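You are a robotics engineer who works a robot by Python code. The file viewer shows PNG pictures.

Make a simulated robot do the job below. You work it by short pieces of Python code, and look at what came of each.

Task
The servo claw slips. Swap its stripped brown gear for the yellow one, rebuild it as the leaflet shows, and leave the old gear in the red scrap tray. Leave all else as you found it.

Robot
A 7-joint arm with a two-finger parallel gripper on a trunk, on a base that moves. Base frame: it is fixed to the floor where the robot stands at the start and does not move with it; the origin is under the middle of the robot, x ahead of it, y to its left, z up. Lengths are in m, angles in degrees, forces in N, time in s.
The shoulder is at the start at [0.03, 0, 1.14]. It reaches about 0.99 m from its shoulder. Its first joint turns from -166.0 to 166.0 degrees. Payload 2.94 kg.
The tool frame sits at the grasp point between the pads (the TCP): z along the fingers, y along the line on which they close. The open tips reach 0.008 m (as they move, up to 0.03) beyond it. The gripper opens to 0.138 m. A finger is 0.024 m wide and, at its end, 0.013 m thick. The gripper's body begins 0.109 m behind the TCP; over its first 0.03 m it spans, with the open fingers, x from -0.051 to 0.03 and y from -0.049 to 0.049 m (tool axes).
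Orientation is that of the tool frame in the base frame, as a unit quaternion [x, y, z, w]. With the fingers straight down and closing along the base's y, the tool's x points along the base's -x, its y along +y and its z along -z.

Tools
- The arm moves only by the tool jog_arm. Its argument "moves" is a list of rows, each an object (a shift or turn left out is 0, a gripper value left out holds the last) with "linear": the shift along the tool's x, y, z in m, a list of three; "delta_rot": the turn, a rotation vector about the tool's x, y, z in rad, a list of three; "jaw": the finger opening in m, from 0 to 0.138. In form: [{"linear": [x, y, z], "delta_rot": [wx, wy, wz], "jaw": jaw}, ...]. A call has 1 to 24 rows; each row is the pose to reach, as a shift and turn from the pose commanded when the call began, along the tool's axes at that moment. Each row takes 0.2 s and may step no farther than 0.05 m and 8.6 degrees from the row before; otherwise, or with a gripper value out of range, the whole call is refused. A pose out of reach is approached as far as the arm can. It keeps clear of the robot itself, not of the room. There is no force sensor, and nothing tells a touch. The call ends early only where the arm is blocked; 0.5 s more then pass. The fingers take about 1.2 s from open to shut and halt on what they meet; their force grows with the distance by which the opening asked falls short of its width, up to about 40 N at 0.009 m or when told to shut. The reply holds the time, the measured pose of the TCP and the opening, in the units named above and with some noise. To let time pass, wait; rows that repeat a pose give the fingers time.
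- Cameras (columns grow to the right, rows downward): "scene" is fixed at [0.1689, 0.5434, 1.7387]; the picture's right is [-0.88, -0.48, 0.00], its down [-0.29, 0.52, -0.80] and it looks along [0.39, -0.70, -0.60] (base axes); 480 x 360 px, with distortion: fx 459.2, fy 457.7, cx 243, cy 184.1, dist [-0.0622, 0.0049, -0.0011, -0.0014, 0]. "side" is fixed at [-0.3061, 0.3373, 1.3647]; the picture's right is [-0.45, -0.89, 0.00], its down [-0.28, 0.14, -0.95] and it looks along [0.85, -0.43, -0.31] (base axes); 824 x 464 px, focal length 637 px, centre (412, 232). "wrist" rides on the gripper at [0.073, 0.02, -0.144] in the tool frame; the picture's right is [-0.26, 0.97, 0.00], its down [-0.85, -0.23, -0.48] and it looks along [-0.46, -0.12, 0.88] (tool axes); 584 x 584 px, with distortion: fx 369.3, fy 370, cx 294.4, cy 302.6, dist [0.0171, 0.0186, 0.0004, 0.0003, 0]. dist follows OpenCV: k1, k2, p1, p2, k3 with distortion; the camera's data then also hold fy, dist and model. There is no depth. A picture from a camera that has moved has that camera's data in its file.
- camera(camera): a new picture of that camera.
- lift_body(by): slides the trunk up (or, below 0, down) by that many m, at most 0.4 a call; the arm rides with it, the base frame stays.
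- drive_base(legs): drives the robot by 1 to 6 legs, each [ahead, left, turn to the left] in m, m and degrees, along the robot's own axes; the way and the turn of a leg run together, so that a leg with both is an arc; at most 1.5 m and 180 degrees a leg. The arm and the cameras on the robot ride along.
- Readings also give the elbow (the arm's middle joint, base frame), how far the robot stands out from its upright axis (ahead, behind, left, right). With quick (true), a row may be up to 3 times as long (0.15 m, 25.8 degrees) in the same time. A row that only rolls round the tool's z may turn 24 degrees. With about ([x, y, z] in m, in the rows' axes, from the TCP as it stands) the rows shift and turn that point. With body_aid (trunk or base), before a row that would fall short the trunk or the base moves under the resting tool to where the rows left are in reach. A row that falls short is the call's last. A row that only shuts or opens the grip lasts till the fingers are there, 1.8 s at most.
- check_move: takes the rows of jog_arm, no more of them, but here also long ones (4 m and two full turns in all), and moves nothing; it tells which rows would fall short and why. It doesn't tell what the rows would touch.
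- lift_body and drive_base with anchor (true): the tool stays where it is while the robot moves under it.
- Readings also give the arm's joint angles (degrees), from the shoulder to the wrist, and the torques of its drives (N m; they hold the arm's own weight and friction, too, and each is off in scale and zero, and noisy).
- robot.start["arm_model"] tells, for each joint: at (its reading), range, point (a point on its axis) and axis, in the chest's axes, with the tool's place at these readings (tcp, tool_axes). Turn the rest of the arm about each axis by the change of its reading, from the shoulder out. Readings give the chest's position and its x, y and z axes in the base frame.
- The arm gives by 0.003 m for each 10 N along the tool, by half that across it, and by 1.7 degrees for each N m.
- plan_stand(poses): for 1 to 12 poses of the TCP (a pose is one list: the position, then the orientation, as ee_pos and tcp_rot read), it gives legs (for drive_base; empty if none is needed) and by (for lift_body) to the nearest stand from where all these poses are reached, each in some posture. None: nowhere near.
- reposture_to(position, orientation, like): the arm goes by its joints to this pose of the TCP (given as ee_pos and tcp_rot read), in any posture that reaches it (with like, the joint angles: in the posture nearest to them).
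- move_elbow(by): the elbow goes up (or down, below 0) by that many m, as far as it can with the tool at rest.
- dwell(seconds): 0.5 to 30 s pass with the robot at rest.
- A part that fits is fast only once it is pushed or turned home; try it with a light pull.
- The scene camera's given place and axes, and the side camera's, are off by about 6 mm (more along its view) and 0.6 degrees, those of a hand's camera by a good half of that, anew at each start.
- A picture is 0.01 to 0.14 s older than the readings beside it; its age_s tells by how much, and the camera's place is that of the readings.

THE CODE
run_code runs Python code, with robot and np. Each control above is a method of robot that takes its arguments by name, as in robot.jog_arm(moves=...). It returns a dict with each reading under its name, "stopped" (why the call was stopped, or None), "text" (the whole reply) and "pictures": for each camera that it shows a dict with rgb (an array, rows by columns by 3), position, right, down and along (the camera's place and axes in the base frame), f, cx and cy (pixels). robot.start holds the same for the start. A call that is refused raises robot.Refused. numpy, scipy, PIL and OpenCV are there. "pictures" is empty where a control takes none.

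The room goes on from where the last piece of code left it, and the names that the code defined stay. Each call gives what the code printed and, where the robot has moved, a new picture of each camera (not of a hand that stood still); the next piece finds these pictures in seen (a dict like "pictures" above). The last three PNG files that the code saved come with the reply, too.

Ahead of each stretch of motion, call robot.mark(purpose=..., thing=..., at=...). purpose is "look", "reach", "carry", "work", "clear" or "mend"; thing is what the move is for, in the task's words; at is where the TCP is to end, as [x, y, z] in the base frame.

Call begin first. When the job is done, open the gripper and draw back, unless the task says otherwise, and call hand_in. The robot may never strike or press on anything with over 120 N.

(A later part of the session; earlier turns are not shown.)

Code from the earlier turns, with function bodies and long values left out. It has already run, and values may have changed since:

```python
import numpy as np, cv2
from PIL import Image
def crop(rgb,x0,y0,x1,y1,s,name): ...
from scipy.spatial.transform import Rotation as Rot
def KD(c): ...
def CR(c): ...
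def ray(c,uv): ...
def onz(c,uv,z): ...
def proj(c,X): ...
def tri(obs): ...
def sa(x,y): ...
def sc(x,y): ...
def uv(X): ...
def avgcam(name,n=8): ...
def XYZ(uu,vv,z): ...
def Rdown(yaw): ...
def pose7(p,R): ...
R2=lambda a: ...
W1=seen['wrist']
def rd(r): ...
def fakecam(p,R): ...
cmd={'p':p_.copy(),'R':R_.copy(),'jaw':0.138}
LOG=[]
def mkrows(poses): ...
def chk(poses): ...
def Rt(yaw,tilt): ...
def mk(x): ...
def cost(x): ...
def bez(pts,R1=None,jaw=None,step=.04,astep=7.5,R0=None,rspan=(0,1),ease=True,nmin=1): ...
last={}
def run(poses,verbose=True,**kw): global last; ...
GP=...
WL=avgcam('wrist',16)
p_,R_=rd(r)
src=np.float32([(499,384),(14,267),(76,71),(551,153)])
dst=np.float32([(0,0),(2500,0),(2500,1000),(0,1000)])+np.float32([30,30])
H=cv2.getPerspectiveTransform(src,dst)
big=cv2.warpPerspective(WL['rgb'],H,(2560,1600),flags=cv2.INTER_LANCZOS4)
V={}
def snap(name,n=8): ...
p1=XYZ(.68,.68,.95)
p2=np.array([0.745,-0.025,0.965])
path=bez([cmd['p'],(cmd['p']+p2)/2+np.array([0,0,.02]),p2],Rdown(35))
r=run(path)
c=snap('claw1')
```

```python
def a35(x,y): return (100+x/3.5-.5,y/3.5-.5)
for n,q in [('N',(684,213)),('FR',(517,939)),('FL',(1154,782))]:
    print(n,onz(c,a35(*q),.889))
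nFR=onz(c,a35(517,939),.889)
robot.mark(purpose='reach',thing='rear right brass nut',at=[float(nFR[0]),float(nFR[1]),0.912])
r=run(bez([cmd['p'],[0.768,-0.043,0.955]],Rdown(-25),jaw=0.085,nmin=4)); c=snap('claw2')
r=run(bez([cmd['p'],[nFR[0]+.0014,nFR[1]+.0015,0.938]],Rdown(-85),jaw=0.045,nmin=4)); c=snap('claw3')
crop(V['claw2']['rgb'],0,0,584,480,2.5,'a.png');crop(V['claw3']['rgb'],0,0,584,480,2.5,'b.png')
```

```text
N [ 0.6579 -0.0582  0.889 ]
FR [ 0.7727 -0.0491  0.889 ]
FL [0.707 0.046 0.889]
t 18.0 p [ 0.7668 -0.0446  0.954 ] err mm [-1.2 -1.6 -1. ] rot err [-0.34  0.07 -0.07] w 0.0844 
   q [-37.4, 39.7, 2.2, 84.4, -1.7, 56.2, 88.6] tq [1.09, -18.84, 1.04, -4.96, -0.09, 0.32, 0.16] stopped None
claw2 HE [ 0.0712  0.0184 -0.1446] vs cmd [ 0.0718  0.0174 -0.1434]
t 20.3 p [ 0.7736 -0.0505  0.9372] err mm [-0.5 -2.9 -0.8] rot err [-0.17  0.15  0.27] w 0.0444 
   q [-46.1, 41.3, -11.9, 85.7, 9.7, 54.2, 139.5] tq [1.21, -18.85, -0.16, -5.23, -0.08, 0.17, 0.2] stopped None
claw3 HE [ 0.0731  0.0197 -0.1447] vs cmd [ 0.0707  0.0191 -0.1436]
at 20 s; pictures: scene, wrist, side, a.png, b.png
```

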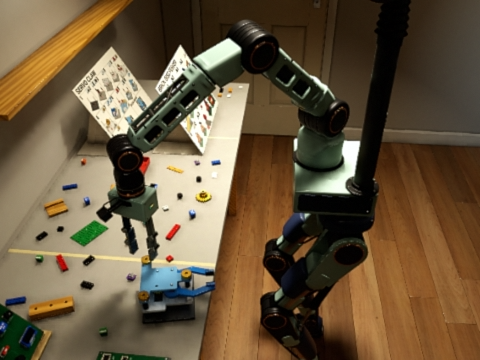

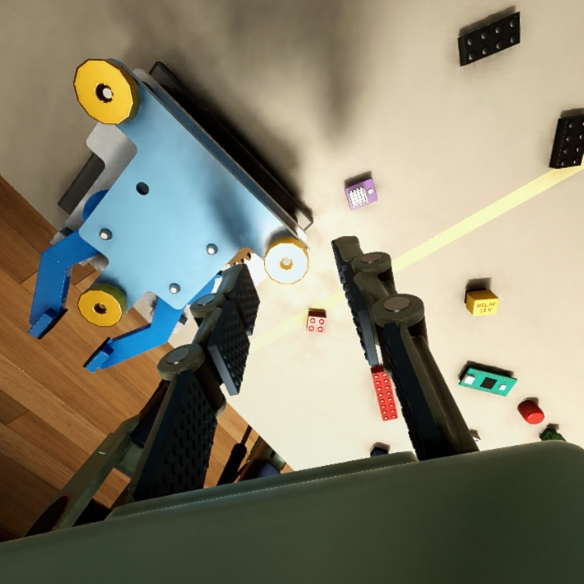

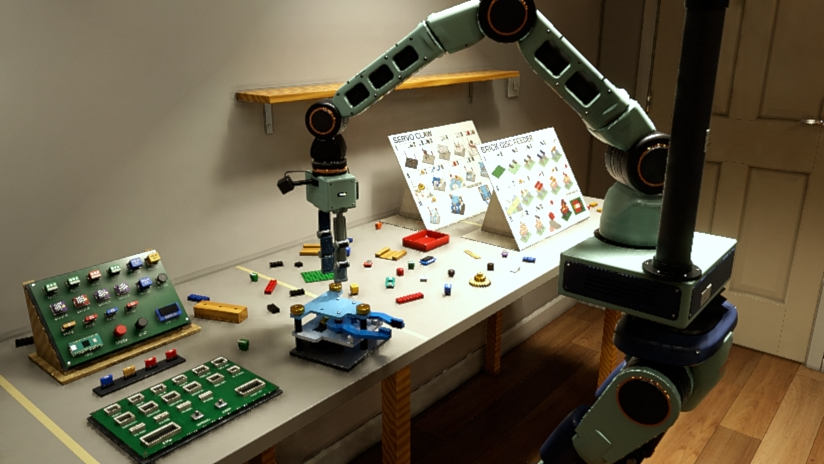

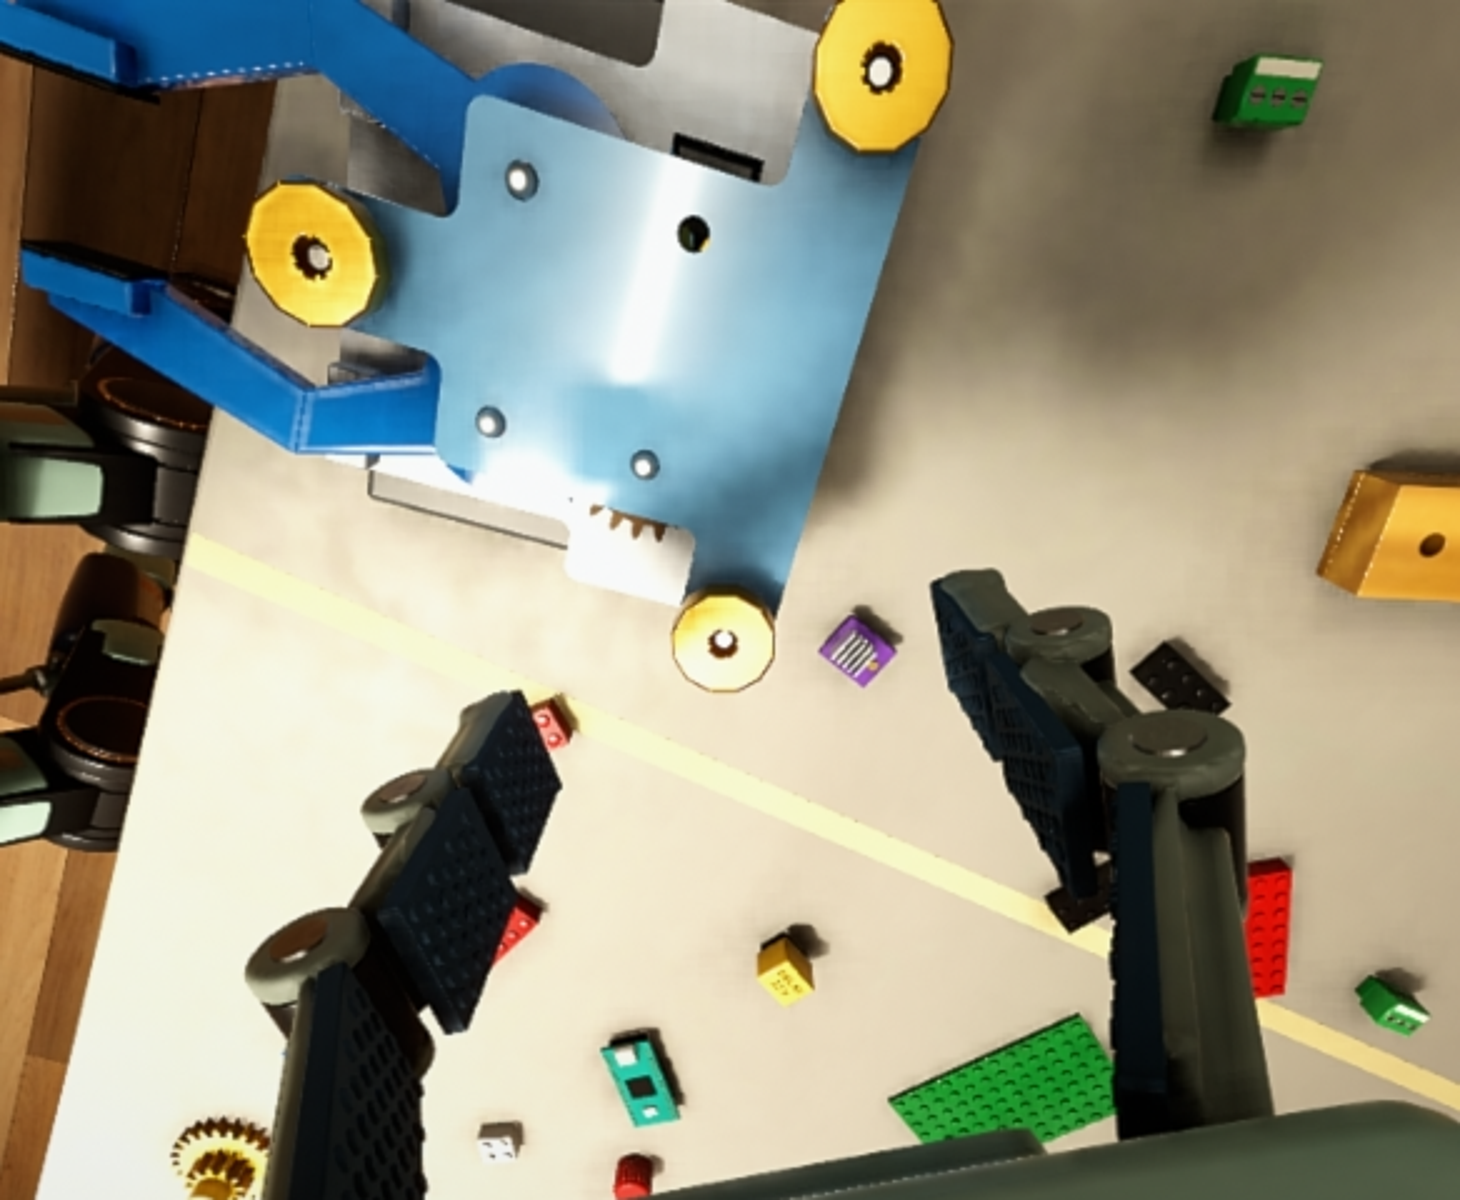

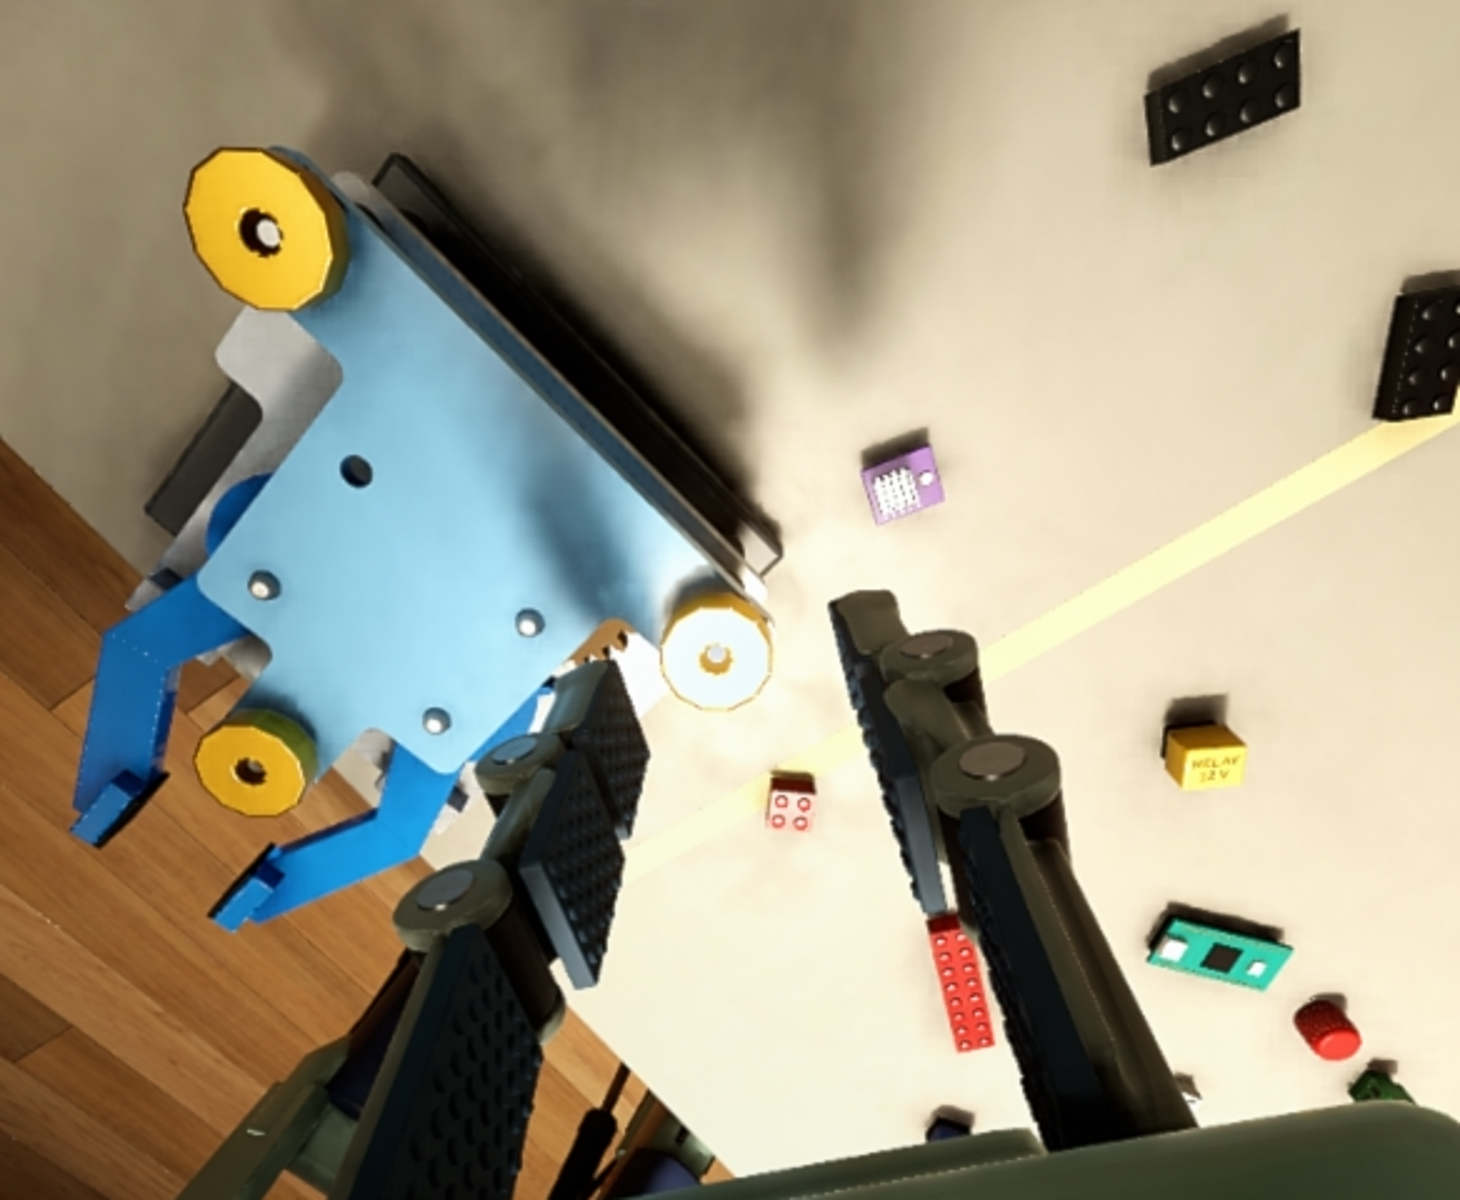

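```python
from PIL import ImageDraw
def patch(c,q,h=12,s=10,gamma=1.0):
    M=np.array([[1/s,0,q[0]-h+.5/s],[0,1/s,q[1]-h+.5/s]])
    im=cv2.warpAffine(c['rgb'],M,(2*h*s,2*h*s),flags=cv2.INTER_CUBIC|cv2.WARP_INVERSE_MAP)
    if gamma!=1: im=(255*(im/255.)**gamma).astype(np.uint8)
    return im
def montage(items,name,h=12,s=8,cols=8,gamma=1.0):
    T=[]
    for lab,c,q in items:
        im=patch(c,q,h,s,gamma).copy(); m=h*s
        for a,b in [((m-9,m),(m-3,m)),((m+3,m),(m+9,m)),((m,m-9),(m,m-3)),((m,m+3),(m,m+9))]: cv2.line(im,a,b,(255,0,255),1)
        cv2.putText(im,lab,(2,12),0,.45,(0,255,0),1); cv2.rectangle(im,(0,0),(2*m-1,2*m-1),(0,0,0),1); T.append(im)
    while len(T)%cols: T.append(np.zeros_like(T[0]))
    Image.fromarray(np.vstack([np.hstack(T[i:i+cols]) for i in range(0,len(T),cols)])).save(name)
def blob(c,q,rad=4.5,dark=False,ch=2):
    q=np.array(q,float)
    for it in range(4):
        im=patch(c,q,8,8)[:,:,ch].astype(float)
        if dark: im=255-im
        yy,xx=(np.mgrid[:128,:128]+.5)/8-8; rr=np.hypot(xx,yy)
        hi=np.percentile(im[rr<1.5],50); lo=np.percentile(im[(rr<rad+1)&(rr>rad-1.2)],50)
        w=np.clip((im-lo)/(hi-lo)*3-1.2,0,1)*(rr<rad)
        if w.sum()<1: break
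        q=q+np.array([(w*xx).sum(),(w*yy).sum()])/w.sum()
    return q
def a25(x,y): return (x/2.5-.5,y/2.5-.5)
OB={}
OB['claw1']={'sN':a35(684,217),'sR':a35(519,935),'sL':a35(1149,778),'pR':a35(597,521),'pL':a35(884,438),'pG':a35(655,732),'hole':a35(921,661)}
OB['claw2']={'sN':a25(317,257),'sR':a25(724,638),'sL':a25(879,72),'pR':a25(489,422),'pL':a25(519,179),'pG':a25(644,465),'hole':a25(693,233)}
OB['claw3']={'sN':a25(255,767),'sR':a25(716,654),'sL':a25(267,232),'pR':a25(435,721),'pL':a25(262,587),'pG':a25(528,623),'hole':a25(356,471)}
it=[]
for vn in OB:
    for k,q in OB[vn].items():
        q2=blob(V[vn],q,rad=(7 if k=='hole' else 5),dark=(k=='hole'))
        if np.linalg.norm(q2-q)<1.2: OB[vn][k]=q2
        else: print('keep',vn,k)
        it.append((vn+k,V[vn],OB[vn][k]))
montage(it,'a.png',cols=7,h=10,s=10)
for k in OB['claw1']: print(k,tri([(V[vn],OB[vn][k]) for vn in OB]))
```

```text
keep claw2 pR
keep claw2 pG
keep claw3 sN
keep claw3 sR
keep claw3 pR
keep claw3 pL
keep claw3 pG
sN (array([ 0.659 , -0.0585,  0.8958]), [0.0007, 0.001, 0.0006])
sR (array([ 0.7683, -0.0496,  0.8952]), [0.0008, 0.0014, 0.0007])
sL (array([0.7056, 0.0407, 0.8951]), [0.0011, 0.0015, 0.0008])
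pR (array([ 0.6998, -0.0579,  0.888 ]), [0.0007, 0.0015, 0.0008])
pL (array([ 0.6739, -0.0205,  0.8888]), [0.001, 0.0017, 0.0009])
pG (array([ 0.7281, -0.0383,  0.8885]), [0.0009, 0.0017, 0.0009])
hole (array([ 0.7021, -0.0009,  0.887 ]), [0.0009, 0.0015, 0.0007])
at 20 s; pictures: a.png
```

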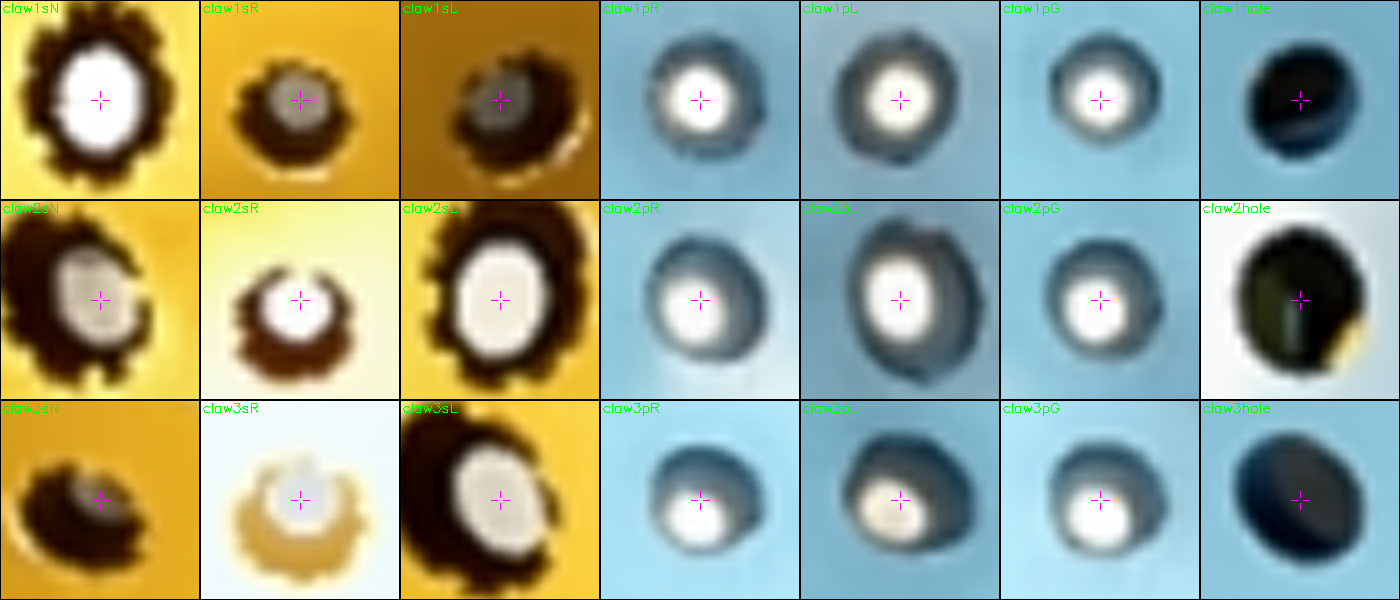

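```python
from scipy.optimize import least_squares
for vn in ['claw2','claw3']:
    for k in ['pR','pL','pG']:
        OB[vn][k]=blob(V[vn],OB[vn][k],rad=5.5,ch=0)
del OB['claw3']['sN']
def rect(c,z,x0,x1,y0,y1,res=.00025):
    """top view; picture up = +x, left = +y"""
    xs=np.arange(x1,x0,-res); ys=np.arange(y1,y0,-res)
    X,Y=np.meshgrid(xs,ys,indexing='ij')
    q=fproj(c,np.stack([X.ravel(),Y.ravel(),np.full(X.size,z)],1)).reshape(X.shape+(2,)).astype(np.float32)
    return cv2.remap(c['rgb'],q[...,0],q[...,1],cv2.INTER_CUBIC)
def pcam(c,Y):
    k1,k2,p1,p2,k3=c.get('dist',np.zeros(5))
    x=Y[...,0]/Y[...,2];y=Y[...,1]/Y[...,2];r2=x*x+y*y;f=1+k1*r2+k2*r2*r2
    xd=x*f+2*p1*x*y+p2*(r2+2*x*x);yd=y*f+p1*(r2+2*y*y)+2*p2*x*y
    return np.stack([c['f']*xd+c['cx'],c.get('fy',c['f'])*yd+c['cy']],-1)
def fproj(c,X): return pcam(c,(np.asarray(X,float)-c['position'])@CR(c))
ims=[rect(V[vn],.80,.66,1.12,-.40,.20,.0008) for vn in ['gear1','claw1','claw2','claw3']]
Image.fromarray(np.vstack([np.hstack(ims[:2]),np.hstack(ims[2:])])).save('a.png')
```

```text
at 20 s; pictures: a.png
```

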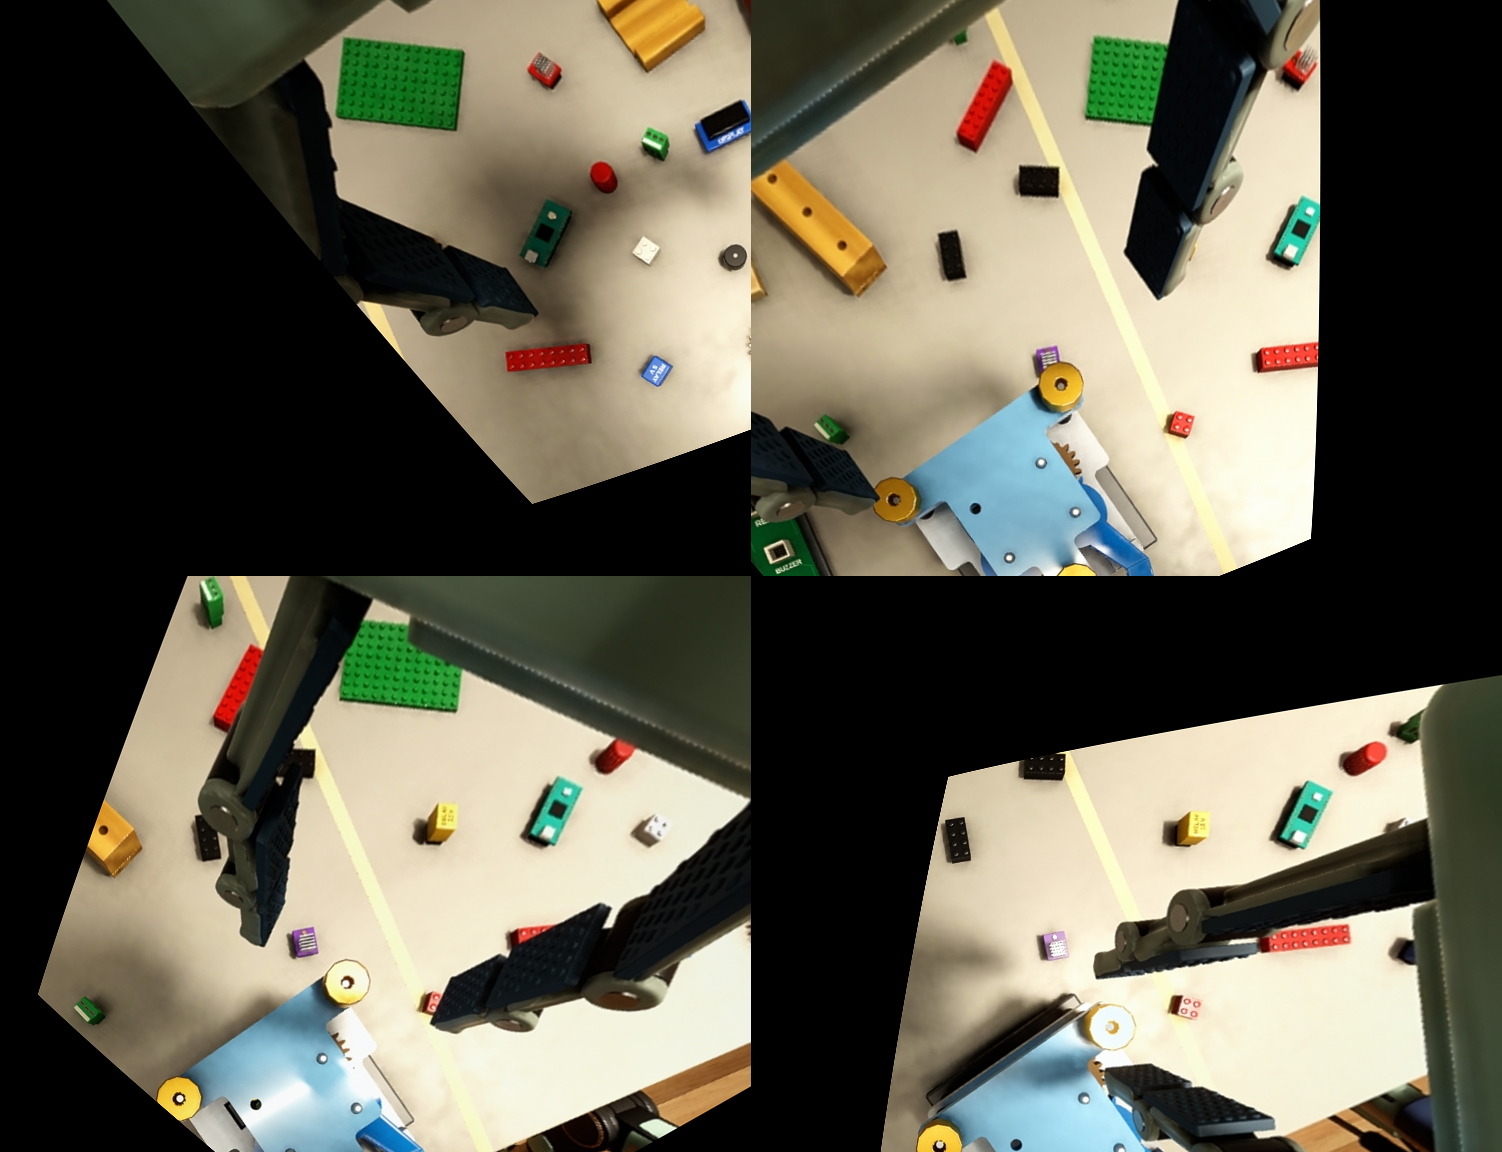

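```python
def rp(vn,x,y): return fproj(V[vn],np.array([1.12-.0008*y,.20-.0008*x,.80]))
OB['gear1']={}
F={'chip':{'gear1':(543,232),'claw1':(550,229),'claw2':(557,232),'claw3':(556,238)},
   'wood':{'claw1':(91,245),'claw2':(104,254)},
   'red':{'claw1':(432,424),'claw3':(438,432)},
   'relay':{'claw2':(447,244),'claw3':(443,251)},
   'dot':{'claw2':(304,355),'claw3':(305,360)},
   'g1':{'gear1':(337,120),'claw1':(336,119),'claw2':(340,123)},
   'g2':{'gear1':(458,130),'claw2':(458,136)}}
it=[]
for k in F:
    for vn,q in F[k].items():
        q=rp(vn,*q)
        if k=='chip': q=blob(V[vn],q,rad=7.5 if vn!='claw3' else 8,dark=True,ch=1)
        if k=='wood': q=blob(V[vn],q,rad=6.5,dark=True,ch=0)
        OB[vn][k]=q; it.append((vn+k,V[vn],q))
montage(it,'a.png',cols=6,h=15,s=8)
PC={'gear1':[(441,229),(149,305),(445,277),(169,343)],'claw2':[(372.5,233),(208,276),(380,276),(224,314)],'claw3':[(331.5,241),(245,264),(337,268),(259,300)]}
montage([(vn,V[vn],q) for vn in PC for q in PC[vn]],'b.png',cols=4,h=15,s=10,gamma=.5)
```

```text
at 20 s; pictures: a.png, b.png
```

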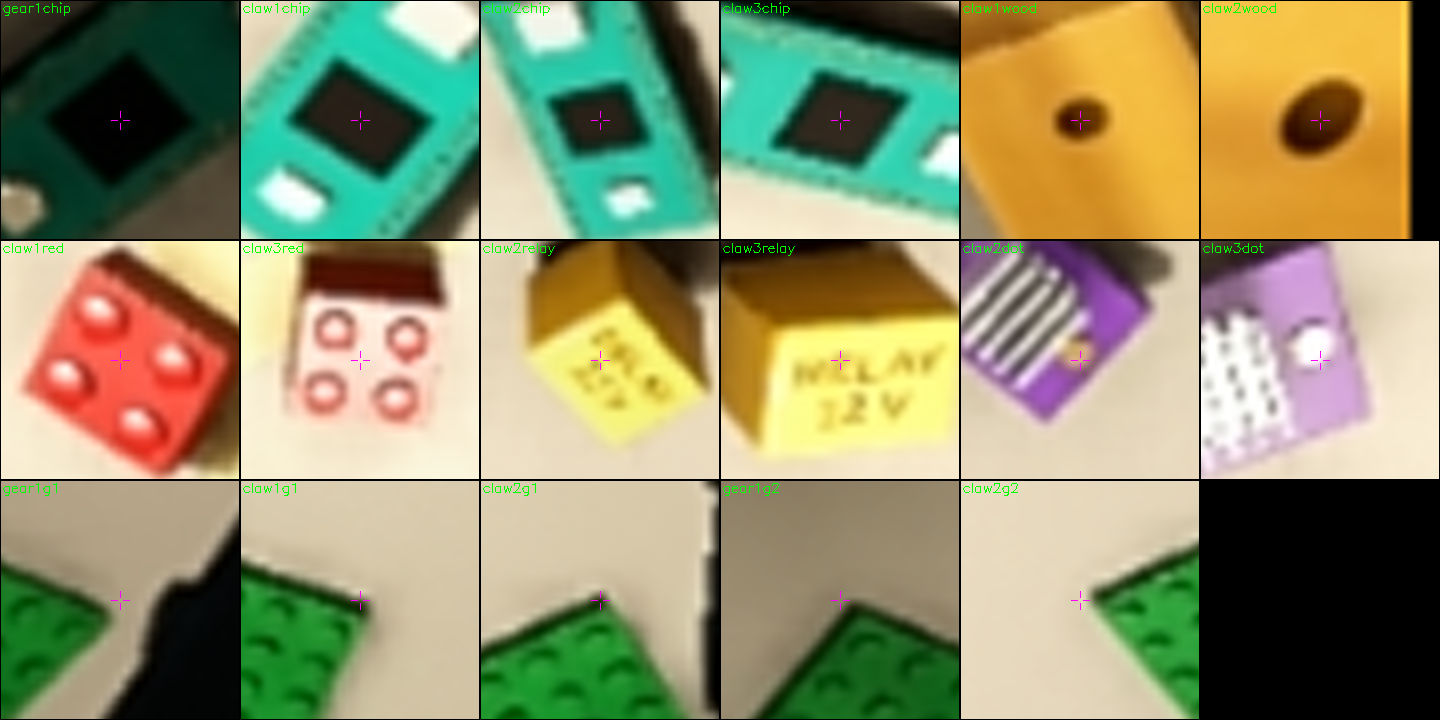

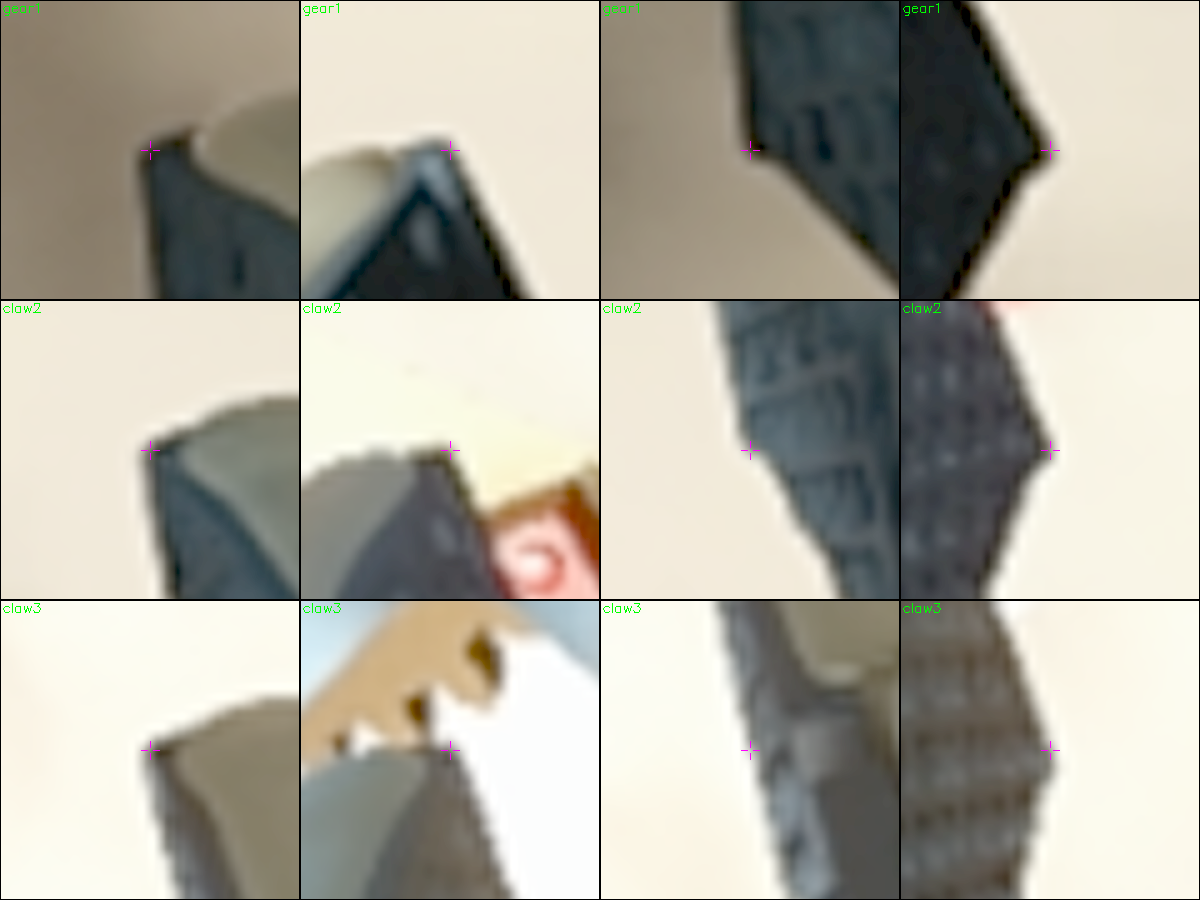

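```python
def adj(vn,k,dx,dy,new=None,s=8): OB[vn][new or k]=np.array(OB[vn][k])+np.array([dx,dy])/s
adj('claw1','red',2.7,11.5);adj('claw3','red',5.8,4.5)
adj('claw2','relay',-70,-10,'relay2');adj('claw3','relay',-78,93,'relay2');adj('claw2','relay',21,-62);adj('claw3','relay',-67,-30)
adj('claw2','dot',-4,-7);adj('claw3','dot',-7,-15)
adj('gear1','g1',-12,20);adj('claw1','g1',2,13);adj('claw2','g1',4,10);adj('gear1','g2',13,13);adj('claw2','g2',18,0)
PC['gear1']=np.array(PC['gear1'])+[(-1,-.3),(-.4,-1.2),(-.4,.5),(.6,.7)]
PC['claw2']=np.array(PC['claw2'])+[(-.8,0),(.1,-.3),(-.6,-.4),(.3,.2)]
PC['claw3']=np.array(PC['claw3'])+[(-.6,-.3),(.6,-.3),(0,0),(.3,1)]
for c in V.values():
    c['pos0']=c['position'].copy(); c['R0']=CR(c)
HE_t0=np.array([.0718,.0189,-.1441]); HE_R0=Rot.from_matrix([c['R'].T@c['R0'] for c in list(V.values())]).mean().as_matrix()
print(HE_R0)
for c in V.values(): print(Rot.from_matrix(c['R'].T@c['R0']@HE_R0.T).as_rotvec(degrees=True))
def BA(names,OB,sp=.0005,sr=.1,spx=.25,verbose=True):
    keys=sorted({k for vn in names for k in OB[vn] if sum(k in OB[w] for w in names)>1})
    X0=np.array([tri([(V[vn],OB[vn][k]) for vn in names if k in OB[vn]])[0] for k in keys])
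    def unpack(x):
        return x[:3],x[3:6],x[6:6+6*len(names)].reshape(-1,6),X0+x[6+6*len(names):].reshape(-1,3)
    def cams(x):
        dt_,dr,dp,X=unpack(x); out=[]
        for i,vn in enumerate(names):
            c=V[vn]; Rt_=c['R0']@HE_R0.T; pt=c['pos0']-Rt_@HE_t0
            Rt2=Rot.from_rotvec(dp[i,3:]).as_matrix()@Rt_; pt2=pt+dp[i,:3]
            out.append((pt2+Rt2@(HE_t0+dt_),Rt2@Rot.from_rotvec(dr).as_matrix()@HE_R0,pt2,Rt2))
        return out
    def f(x):
        dt_,dr,dp,X=unpack(x); res=[]
        for vn,(pc,Rc,_,_) in zip(names,cams(x)):
            idx=[i for i,k in enumerate(keys) if k in OB[vn]]
            res.append(((pcam(V[vn],(X[idx]-pc)@Rc)-np.array([OB[vn][keys[i]] for i in idx]))/spx).ravel())
        res+= [dt_/.003,dr/np.radians(.35),(dp[:,:3]/sp).ravel(),(dp[:,3:]/np.radians(sr)).ravel()]
        return np.concatenate(res)
    s=least_squares(f,np.zeros(6+6*len(names)+X0.size),x_scale=1e-3)
    dt_,dr,dp,X=unpack(s.x); cov=np.linalg.inv(s.jac.T@s.jac); sd=np.sqrt(np.diag(cov))
    if verbose:
        n=len(s.fun)-6-6*len(names); print('rms px',np.sqrt(np.mean(s.fun[:n]**2))*spx,'max',np.abs(s.fun[:n]).max()*spx)
        print('dt mm',dt_*1000,'+-',sd[:3]*1000,'dr',np.degrees(dr),'+-',np.degrees(sd[3:6]))
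        for vn,d,cm in zip(names,dp,cams(s.x)): print(vn,d[:3]*1000,np.degrees(d[3:]),'| vs ee',(cm[2]-V[vn]['p'])*1000,'| vs cmd',(cm[2]-V[vn]['cp'])*1000)
    return dict(zip(keys,X)),HE_t0+dt_,Rot.from_rotvec(dr).as_matrix()@HE_R0,dict(zip(names,cams(s.x)))
PT,HE_t,HE_R,CM=BA(['gear1','claw1','claw2','claw3'],OB)
for k in PT: print(k,PT[k])
def tray_(q):
    K,D_=KD(W1); n=cv2.undistortPoints(np.array([[q]],float),K,D_)[0,0]; return HE_R@np.array([n[0],n[1],1])
for vn in PC:
    for a,b in [(0,1),(2,3)]:
        r1,r2=tray_(PC[vn][a]),tray_(PC[vn][b]); s=np.linalg.lstsq(np.c_[r1,-r2],np.array([0,V[vn]['w'],0]),rcond=None)[0]
        print(vn,V[vn]['w'],HE_t+s[0]*r1,HE_t+s[1]*r2)
```

```text
[[-0.2625 -0.849  -0.4586]
 [ 0.9649 -0.2309 -0.1247]
 [ 0.     -0.4752  0.8799]]
[ 0.0208 -0.0361 -0.0084]
[-0.0094 -0.1861 -0.025 ]
[-0.0282  0.1297  0.0601]
[ 0.0167  0.0924 -0.0267]
rms px 0.11722932797266719 max 0.4573306685244347
dt mm [ 2.4994  1.8528 -0.0266] +- [0.7689 0.6464 2.9999] dr [-0.0675  0.1899  0.1121] +- [0.093  0.1325 0.1465]
gear1 [ 0.012  -0.0114 -0.2601] [-0.0712  0.044   0.0328] | vs ee [ 0.8185  1.2946 -0.7217] | vs cmd [-2.5739  0.4171  0.9783]
claw1 [-0.2317 -0.5127 -0.4398] [-0.0328 -0.0255  0.0428] | vs ee [ 0.219  -0.4525 -1.2653] | vs cmd [-1.181  -1.9525 -0.7653]
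claw2 [0.7027 0.5993 0.5817] [ 0.093  -0.0766 -0.0142] | vs ee [0.7268 0.0546 0.9166] | vs cmd [-0.4732 -1.5454 -0.0834]
claw3 [-0.483  -0.0751  0.1183] [-0.0405  0.0386 -0.0725] | vs ee [0.1713 1.4892 0.558 ] | vs cmd [-0.2808 -1.431  -0.242 ]
chip [ 0.9284 -0.2381  0.8037]
dot [ 0.832  -0.0383  0.8042]
g1 [ 1.024  -0.0693  0.7979]
g2 [ 1.015  -0.1628  0.796 ]
hole [0.6996 0.0016 0.8765]
pG [ 0.7267 -0.038   0.8796]
pL [ 0.6701 -0.0189  0.8798]
pR [ 0.6973 -0.0585  0.8798]
red [ 0.7759 -0.1448  0.804 ]
relay [ 0.9061 -0.1371  0.815 ]
relay2 [ 0.9057 -0.1516  0.8146]
sL [0.7034 0.0454 0.8849]
sN [ 0.6542 -0.0588  0.8849]
sR [ 0.7689 -0.0497  0.885 ]
wood [0.9036 0.1144 0.8189]
gear1 0.1379 [0.0117 0.0689 0.0123] [ 0.0114 -0.069   0.0122]
gear1 0.1379 [-0.0122  0.069   0.0123] [-0.0125 -0.0689  0.0121]
claw2 0.0844 [0.0117 0.0423 0.0289] [ 0.0116 -0.0421  0.0289]
claw2 0.0844 [-0.0116  0.0423  0.029 ] [-0.0119 -0.0421  0.0288]
claw3 0.0444 [0.0126 0.0225 0.0305] [ 0.0122 -0.0219  0.0304]
claw3 0.0444 [-0.0021  0.0223  0.03  ] [-0.0084 -0.021   0.0272]
at 20 s; pictures: none, as the robot has not moved
```

```python
def setcam(c,pc,Rc):
    c['position']=np.array(pc); c['right'],c['down'],c['along']=Rc.T.copy()
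    c['tR']=Rc@HE_R.T; c['tp']=c['position']-c['tR']@HE_t
for vn in CM: setcam(V[vn],CM[vn][0],CM[vn][1])
O=(PT['pL']+PT['pR'])/2; O[2]=0
dy=(PT['sL']-PT['sR']); CY=np.degrees(np.arctan2(dy[1],dy[0]))-90; print(O,CY,np.degrees(np.arctan2(*(PT['pL']-PT['pR'])[[1,0]]))-90)
def Rz(a): return Rot.from_euler('z',a,degrees=True).as_matrix()
def C2W(X): return np.asarray(X,float)@Rz(CY).T+O
def W2C(X): return (np.asarray(X,float)-O)@Rz(CY)
for k in ['pL','pR','pG','hole','sL','sR','sN']: print(k,W2C(PT[k])*1000)
def crect(c,z,x0=-.11,x1=.09,y0=-.09,y1=.09,res=.0002,grid=.01,gamma=1.):
    xs=np.arange(x1,x0,-res); ys=np.arange(y1,y0,-res)
    X,Y=np.meshgrid(xs,ys,indexing='ij')
    q=fproj(c,C2W(np.stack([X.ravel(),Y.ravel(),np.full(X.size,z)],1))).reshape(X.shape+(2,)).astype(np.float32)
    im=cv2.remap(c['rgb'],q[...,0],q[...,1],cv2.INTER_CUBIC)
    if gamma!=1: im=(255*(im/255.)**gamma).astype(np.uint8)
    if grid:
        for gx in np.arange(np.ceil(x0/grid-1e-6),x1/grid+1e-6)*grid:
            cv2.putText(im,str(int(round(gx*1000))),(0,int((x1-gx)/res)+4),0,.4,(255,0,255),1)
            for gy in np.arange(np.ceil(y0/grid-1e-6),y1/grid+1e-6)*grid:
                cv2.drawMarker(im,(int(round((y1-gy)/res)),int(round((x1-gx)/res))),(255,0,255),cv2.MARKER_CROSS,4,1)
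        for gy in np.arange(np.ceil(y0/grid-1e-6),y1/grid+1e-6)*grid: cv2.putText(im,str(int(round(gy*1000))),(int((y1-gy)/res)-10,12),0,.4,(255,0,255),1)
    return im
def save(ims,name):
    if isinstance(ims,list): ims=np.hstack(ims)
    Image.fromarray(ims).save(name)
save([crect(V['claw1'],.8768),crect(V['claw3'],.8768)],'a.png')
save([crect(V['claw2'],.862,x0=-.12),crect(V['claw3'],.862,x0=-.12)],'b.png')
```

```text
[ 0.6837 -0.0387  0.    ] 34.58516862378063 34.52735125454856
pL [  0.0242  23.9804 879.7925]
pR [ -0.0242 -23.9804 879.8219]
pG [ 35.815  -23.8674 879.6466]
hole [ 35.9328  24.1622 876.4957]
sL [ 63.9203  58.0557 884.9119]
sR [ 63.9203 -57.4437 885.0251]
sN [-35.7002   0.1387 884.8561]
at 20 s; pictures: a.png, b.png
```

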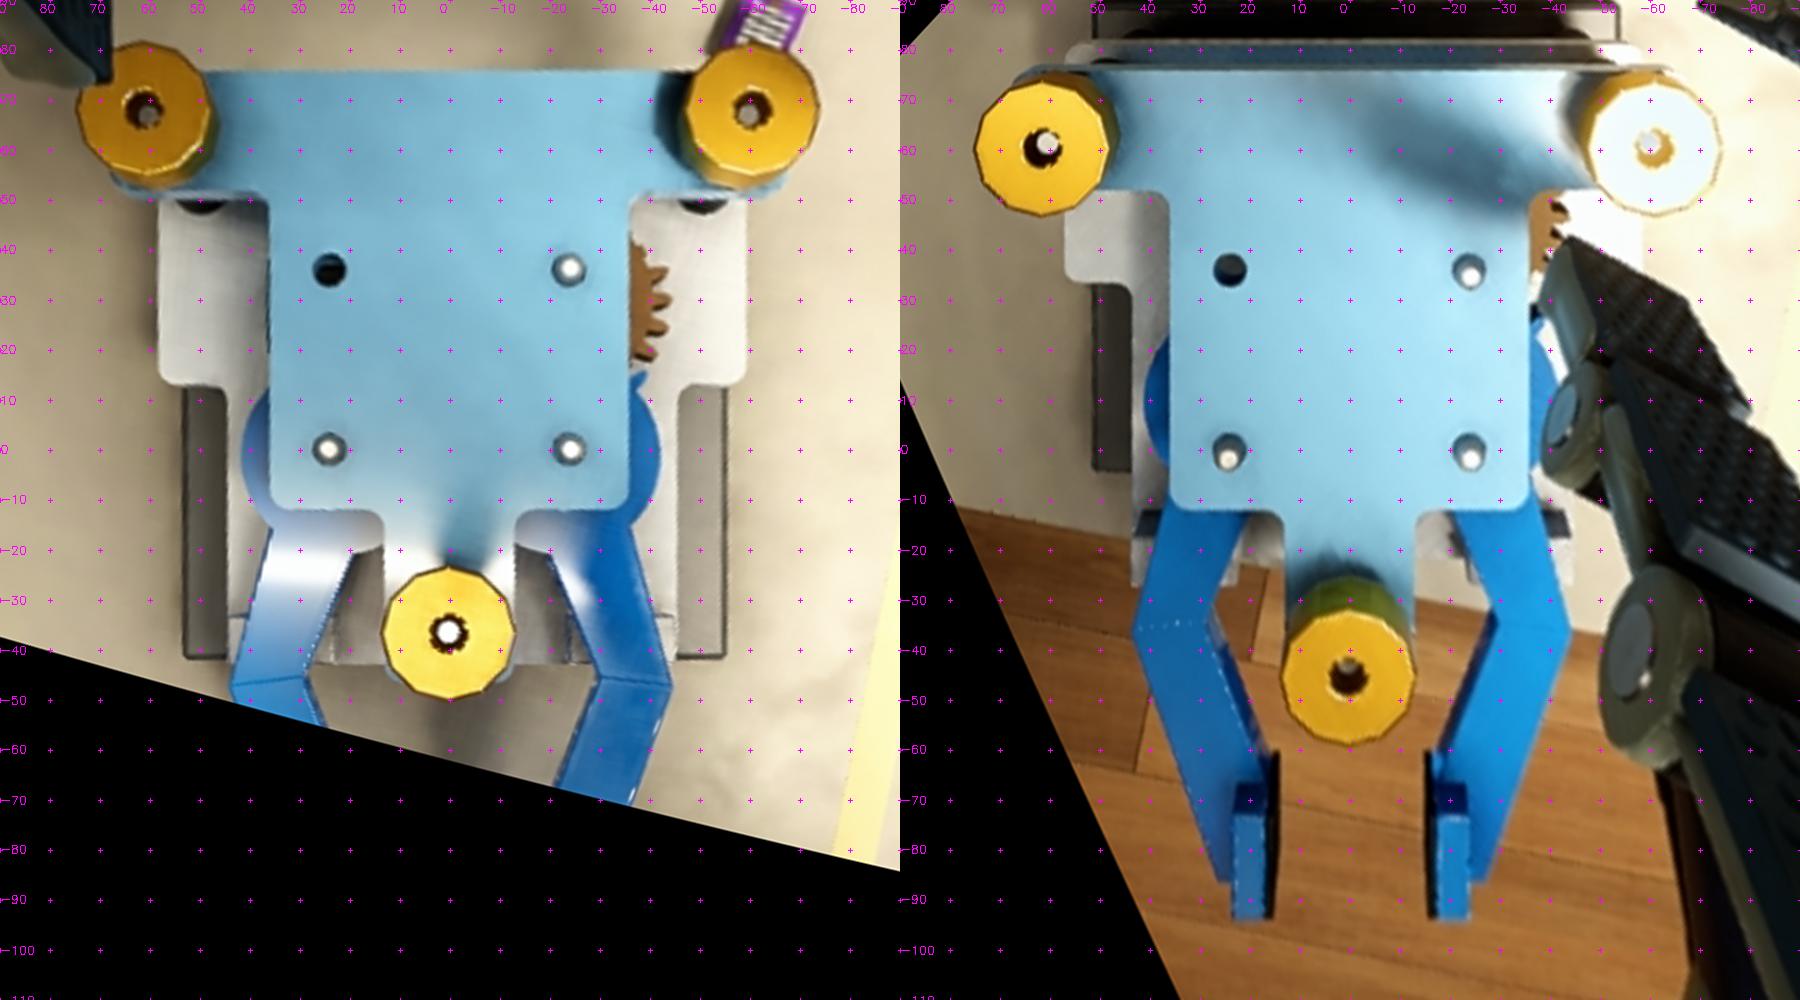

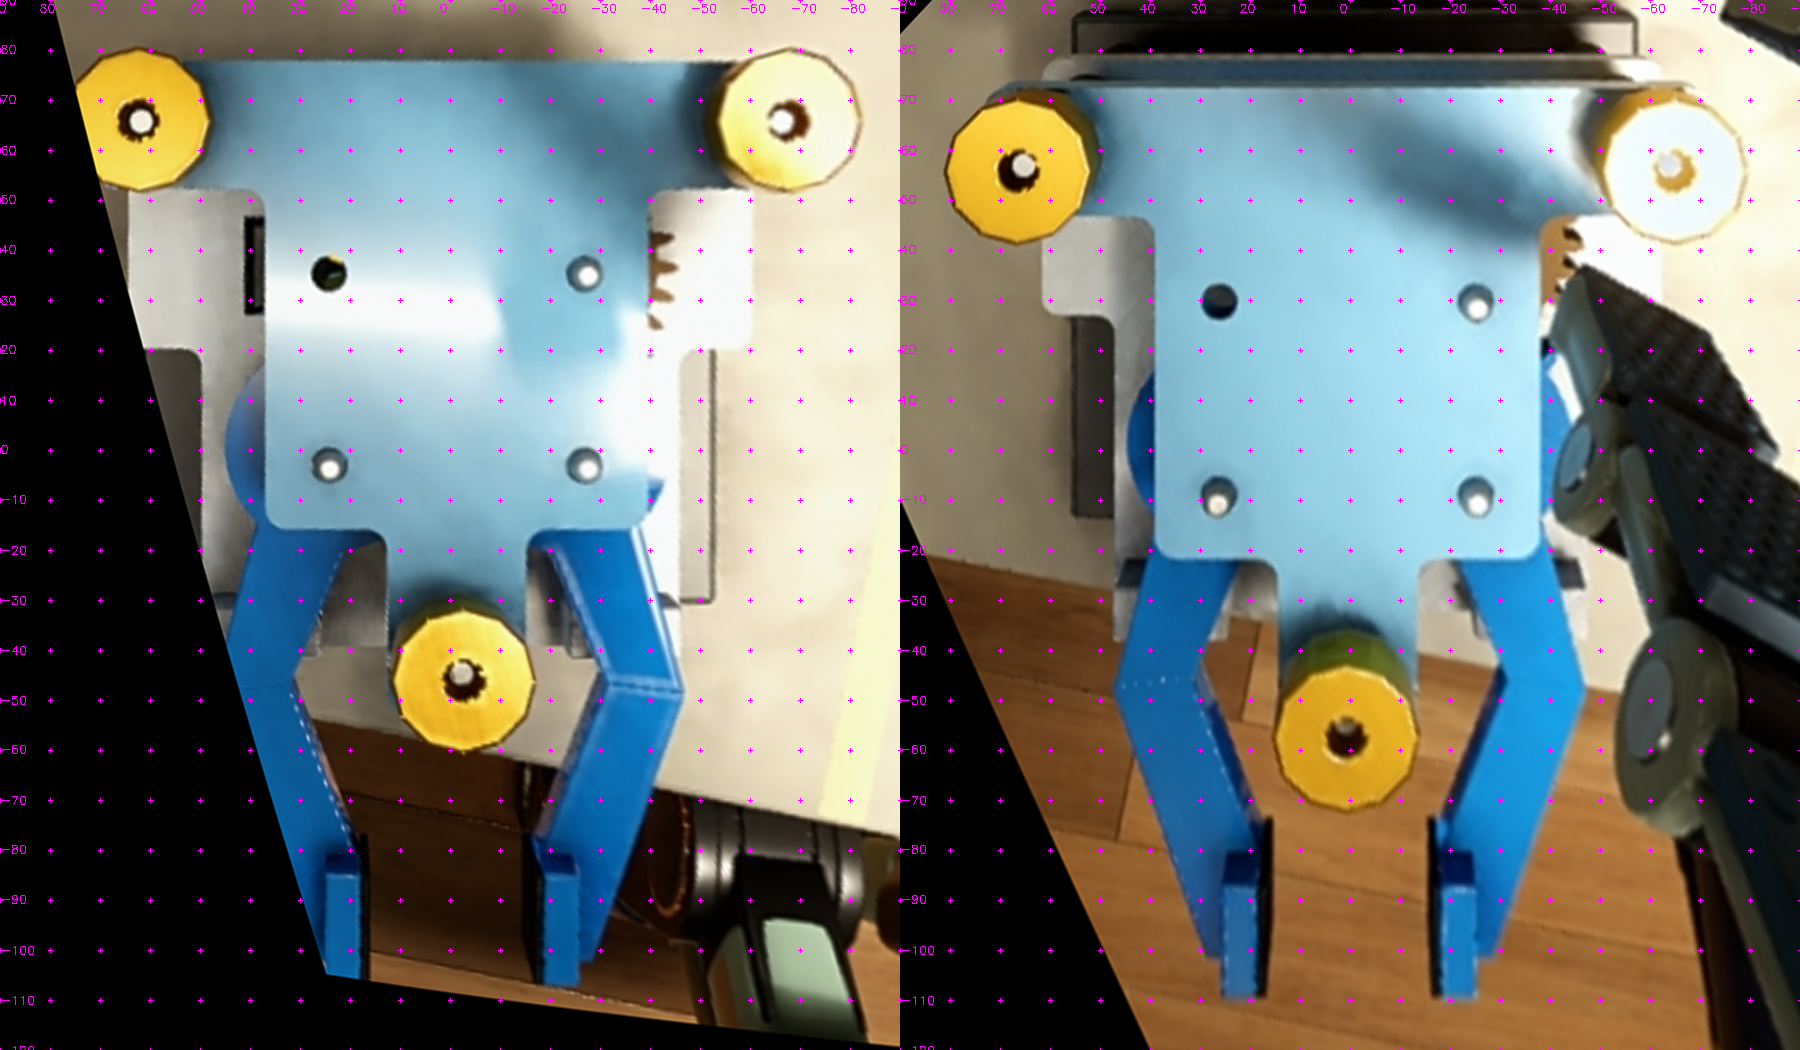

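```python
from scipy.ndimage import map_coordinates, gaussian_filter1d
def seg(a,b,n=None,ds=.002):
    a=np.array(a,float);b=np.array(b,float);L=np.linalg.norm(b-a);n=n or max(2,int(L/ds))
    t=(np.arange(n)+.5)/n; return a+(b-a)*t[:,None],np.tile((b-a)/L,(n,1))
def circ(cen,r,n=24,a0=0,a1=360):
    a=np.radians(a0+(a1-a0)*(np.arange(n)+.5)/n)
    return np.array(cen,float)+r*np.c_[np.cos(a),np.sin(a),0*a],np.c_[-np.sin(a),np.cos(a),0*a]
def poly(cen,r,ang,k=12,n=3):
    a=np.radians(ang+np.arange(k+1)*360/k); Vx=np.array(cen,float)+r*np.c_[np.cos(a),np.sin(a),0*a]
    return cat([seg(Vx[i]*.85+Vx[i+1]*.15,Vx[i]*.15+Vx[i+1]*.85,n) for i in range(k)])
def cat(L): return np.vstack([l[0] for l in L]),np.vstack([l[1] for l in L])
def sample(img,Q):
    return np.stack([map_coordinates(img[:,:,k],[Q[...,1],Q[...,0]],order=1,mode='nearest') for k in range(3)],-1)
def findedges(c,P_,T_,rng=2.,thr=6):
    """P_,T_ world. returns target px, normal, strength"""
    img=c['rgb'].astype(float); q=fproj(c,P_); t=fproj(c,P_+T_*1e-4)-q; t/=np.linalg.norm(t,axis=1)[:,None]; n=np.c_[t[:,1],-t[:,0]]
    s=np.arange(-rng-1.5,rng+1.5001,.125)
    prof=np.mean([sample(img,q[:,None]+n[:,None]*s[None,:,None]+t[:,None]*o) for o in(-1,0,1)],0)
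    g=np.linalg.norm(gaussian_filter1d(prof,4.5,axis=1,order=1,mode='nearest'),axis=2)*8
    gw=g*(np.abs(s)<=rng)[None]; i=gw.argmax(1); st=g[np.arange(len(q)),i]
    ok=(st>thr)&(np.abs(s[i])<rng-.1)&(q>4).all(1)&(q[:,0]<img.shape[1]-5)&(q[:,1]<img.shape[0]-5)
    return q+n*s[i][:,None],n,ok,st
def overlay(c,P_,box,s,name=None,ok=None,gamma=1.):
    x0,y0,x1,y1=box
    im=cv2.resize(c['rgb'][y0:y1,x0:x1],None,fx=s,fy=s,interpolation=cv2.INTER_CUBIC)
    if gamma!=1: im=(255*(im/255.)**gamma).astype(np.uint8)
    if P_ is not None:
        for i,q in enumerate(fproj(c,P_)):
            if np.abs(q).max()<2000: cv2.circle(im,(int((q[0]-x0+.5)*s*8),int((q[1]-y0+.5)*s*8)),10,(255,0,255) if ok is None or ok[i] else (0,255,0),-1,cv2.LINE_AA,3)
    if name: save(im,name)
    return im
def efit(model,x0,views,rngs=(3,2,1.5),prior=None,fs=.3,xs=1e-3):
    """model(x)->(P,T) world; views: list of cams"""
    x=np.array(x0,float)
    for rng in rngs:
        P_,T_=model(x); E=[findedges(c,P_,T_,rng) for c in views]
        def f(x):
            P_,_=model(x)
            res=[(((fproj(c,P_)-e[0])*e[1]).sum(1))[e[2]] for c,e in zip(views,E)]
            if prior: res.append(prior(x))
            return np.concatenate(res)
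        s=least_squares(f,x,loss='cauchy',f_scale=fs,x_scale=xs); x=s.x
    return x,np.median(np.abs(s.fun)),len(s.fun)
ST={'R':np.array([.064,-.058]),'L':np.array([.064,.058]),'N':np.array([-.036,0])}
def cw(PT_): return C2W(PT_[0]),PT_[1]@Rz(CY).T
vs=[V[k] for k in ['claw1','claw2','claw3']]
NUT0={}
for k in ST:
    best=None
    for a0 in range(0,30,5):
        out=efit(lambda x:cw(poly(x[:3],x[3],x[4]*1000)),[*ST[k],.887,.0128,a0/1000],vs)
        if best is None or out[1]<best[1]: best=out
    print(k,best[0]*1000,best[1:]); NUT0[k]=best[0]
def coverE(z):
    L=[((76,-44),(76,44)),((48,36),(-8,36)),((48,-36),(-8,-36)),((-12,32),(-12,17)),((-12,-32),(-12,-17)),((-16,13),(-24,13)),((-16,-13),(-24,-13)),((52,40),(52,47)),((52,-40),(52,-47))]
    return cat([seg((a[0]/1e3,a[1]/1e3,z),(b[0]/1e3,b[1]/1e3,z)) for a,b in L]+[circ((.036,.024,z),.0033,12)])
def mv(PT_,dx,dy,a,dz=0): return PT_[0]@Rz(a).T+np.array([dx,dy,dz]),PT_[1]@Rz(a).T
out=efit(lambda x:cw(mv(coverE(x[2]),x[0],x[1],x[3]*1000)),[0,0,.8765,0],vs); print(out[0]*1000,out[1:])
Pm=cat([cw(poly(x[:3],x[3],x[4]*1000)) for x in NUT0.values()]+[cw(mv(coverE(out[0][2]),out[0][0],out[0][1],out[0][3]*1000))])[0]
overlay(V['claw3'],Pm,(20,40,340,360),4,'a.png');
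```

```text
R [ 63.8108 -57.6819 887.8083  12.3561   0.2326] (np.float64(0.13512461817768812), 103)
L [ 63.8682  57.9389 888.0137  12.4439  29.878 ] (np.float64(0.13434747612188394), 93)
N [-35.7705   0.1557 888.3144  12.3645  30.4606] (np.float64(0.11597150939251255), 100)
[ -0.0178   0.193  876.6298  -0.0247] (np.float64(0.1243488519215039), 402)
at 20 s; pictures: a.png
```

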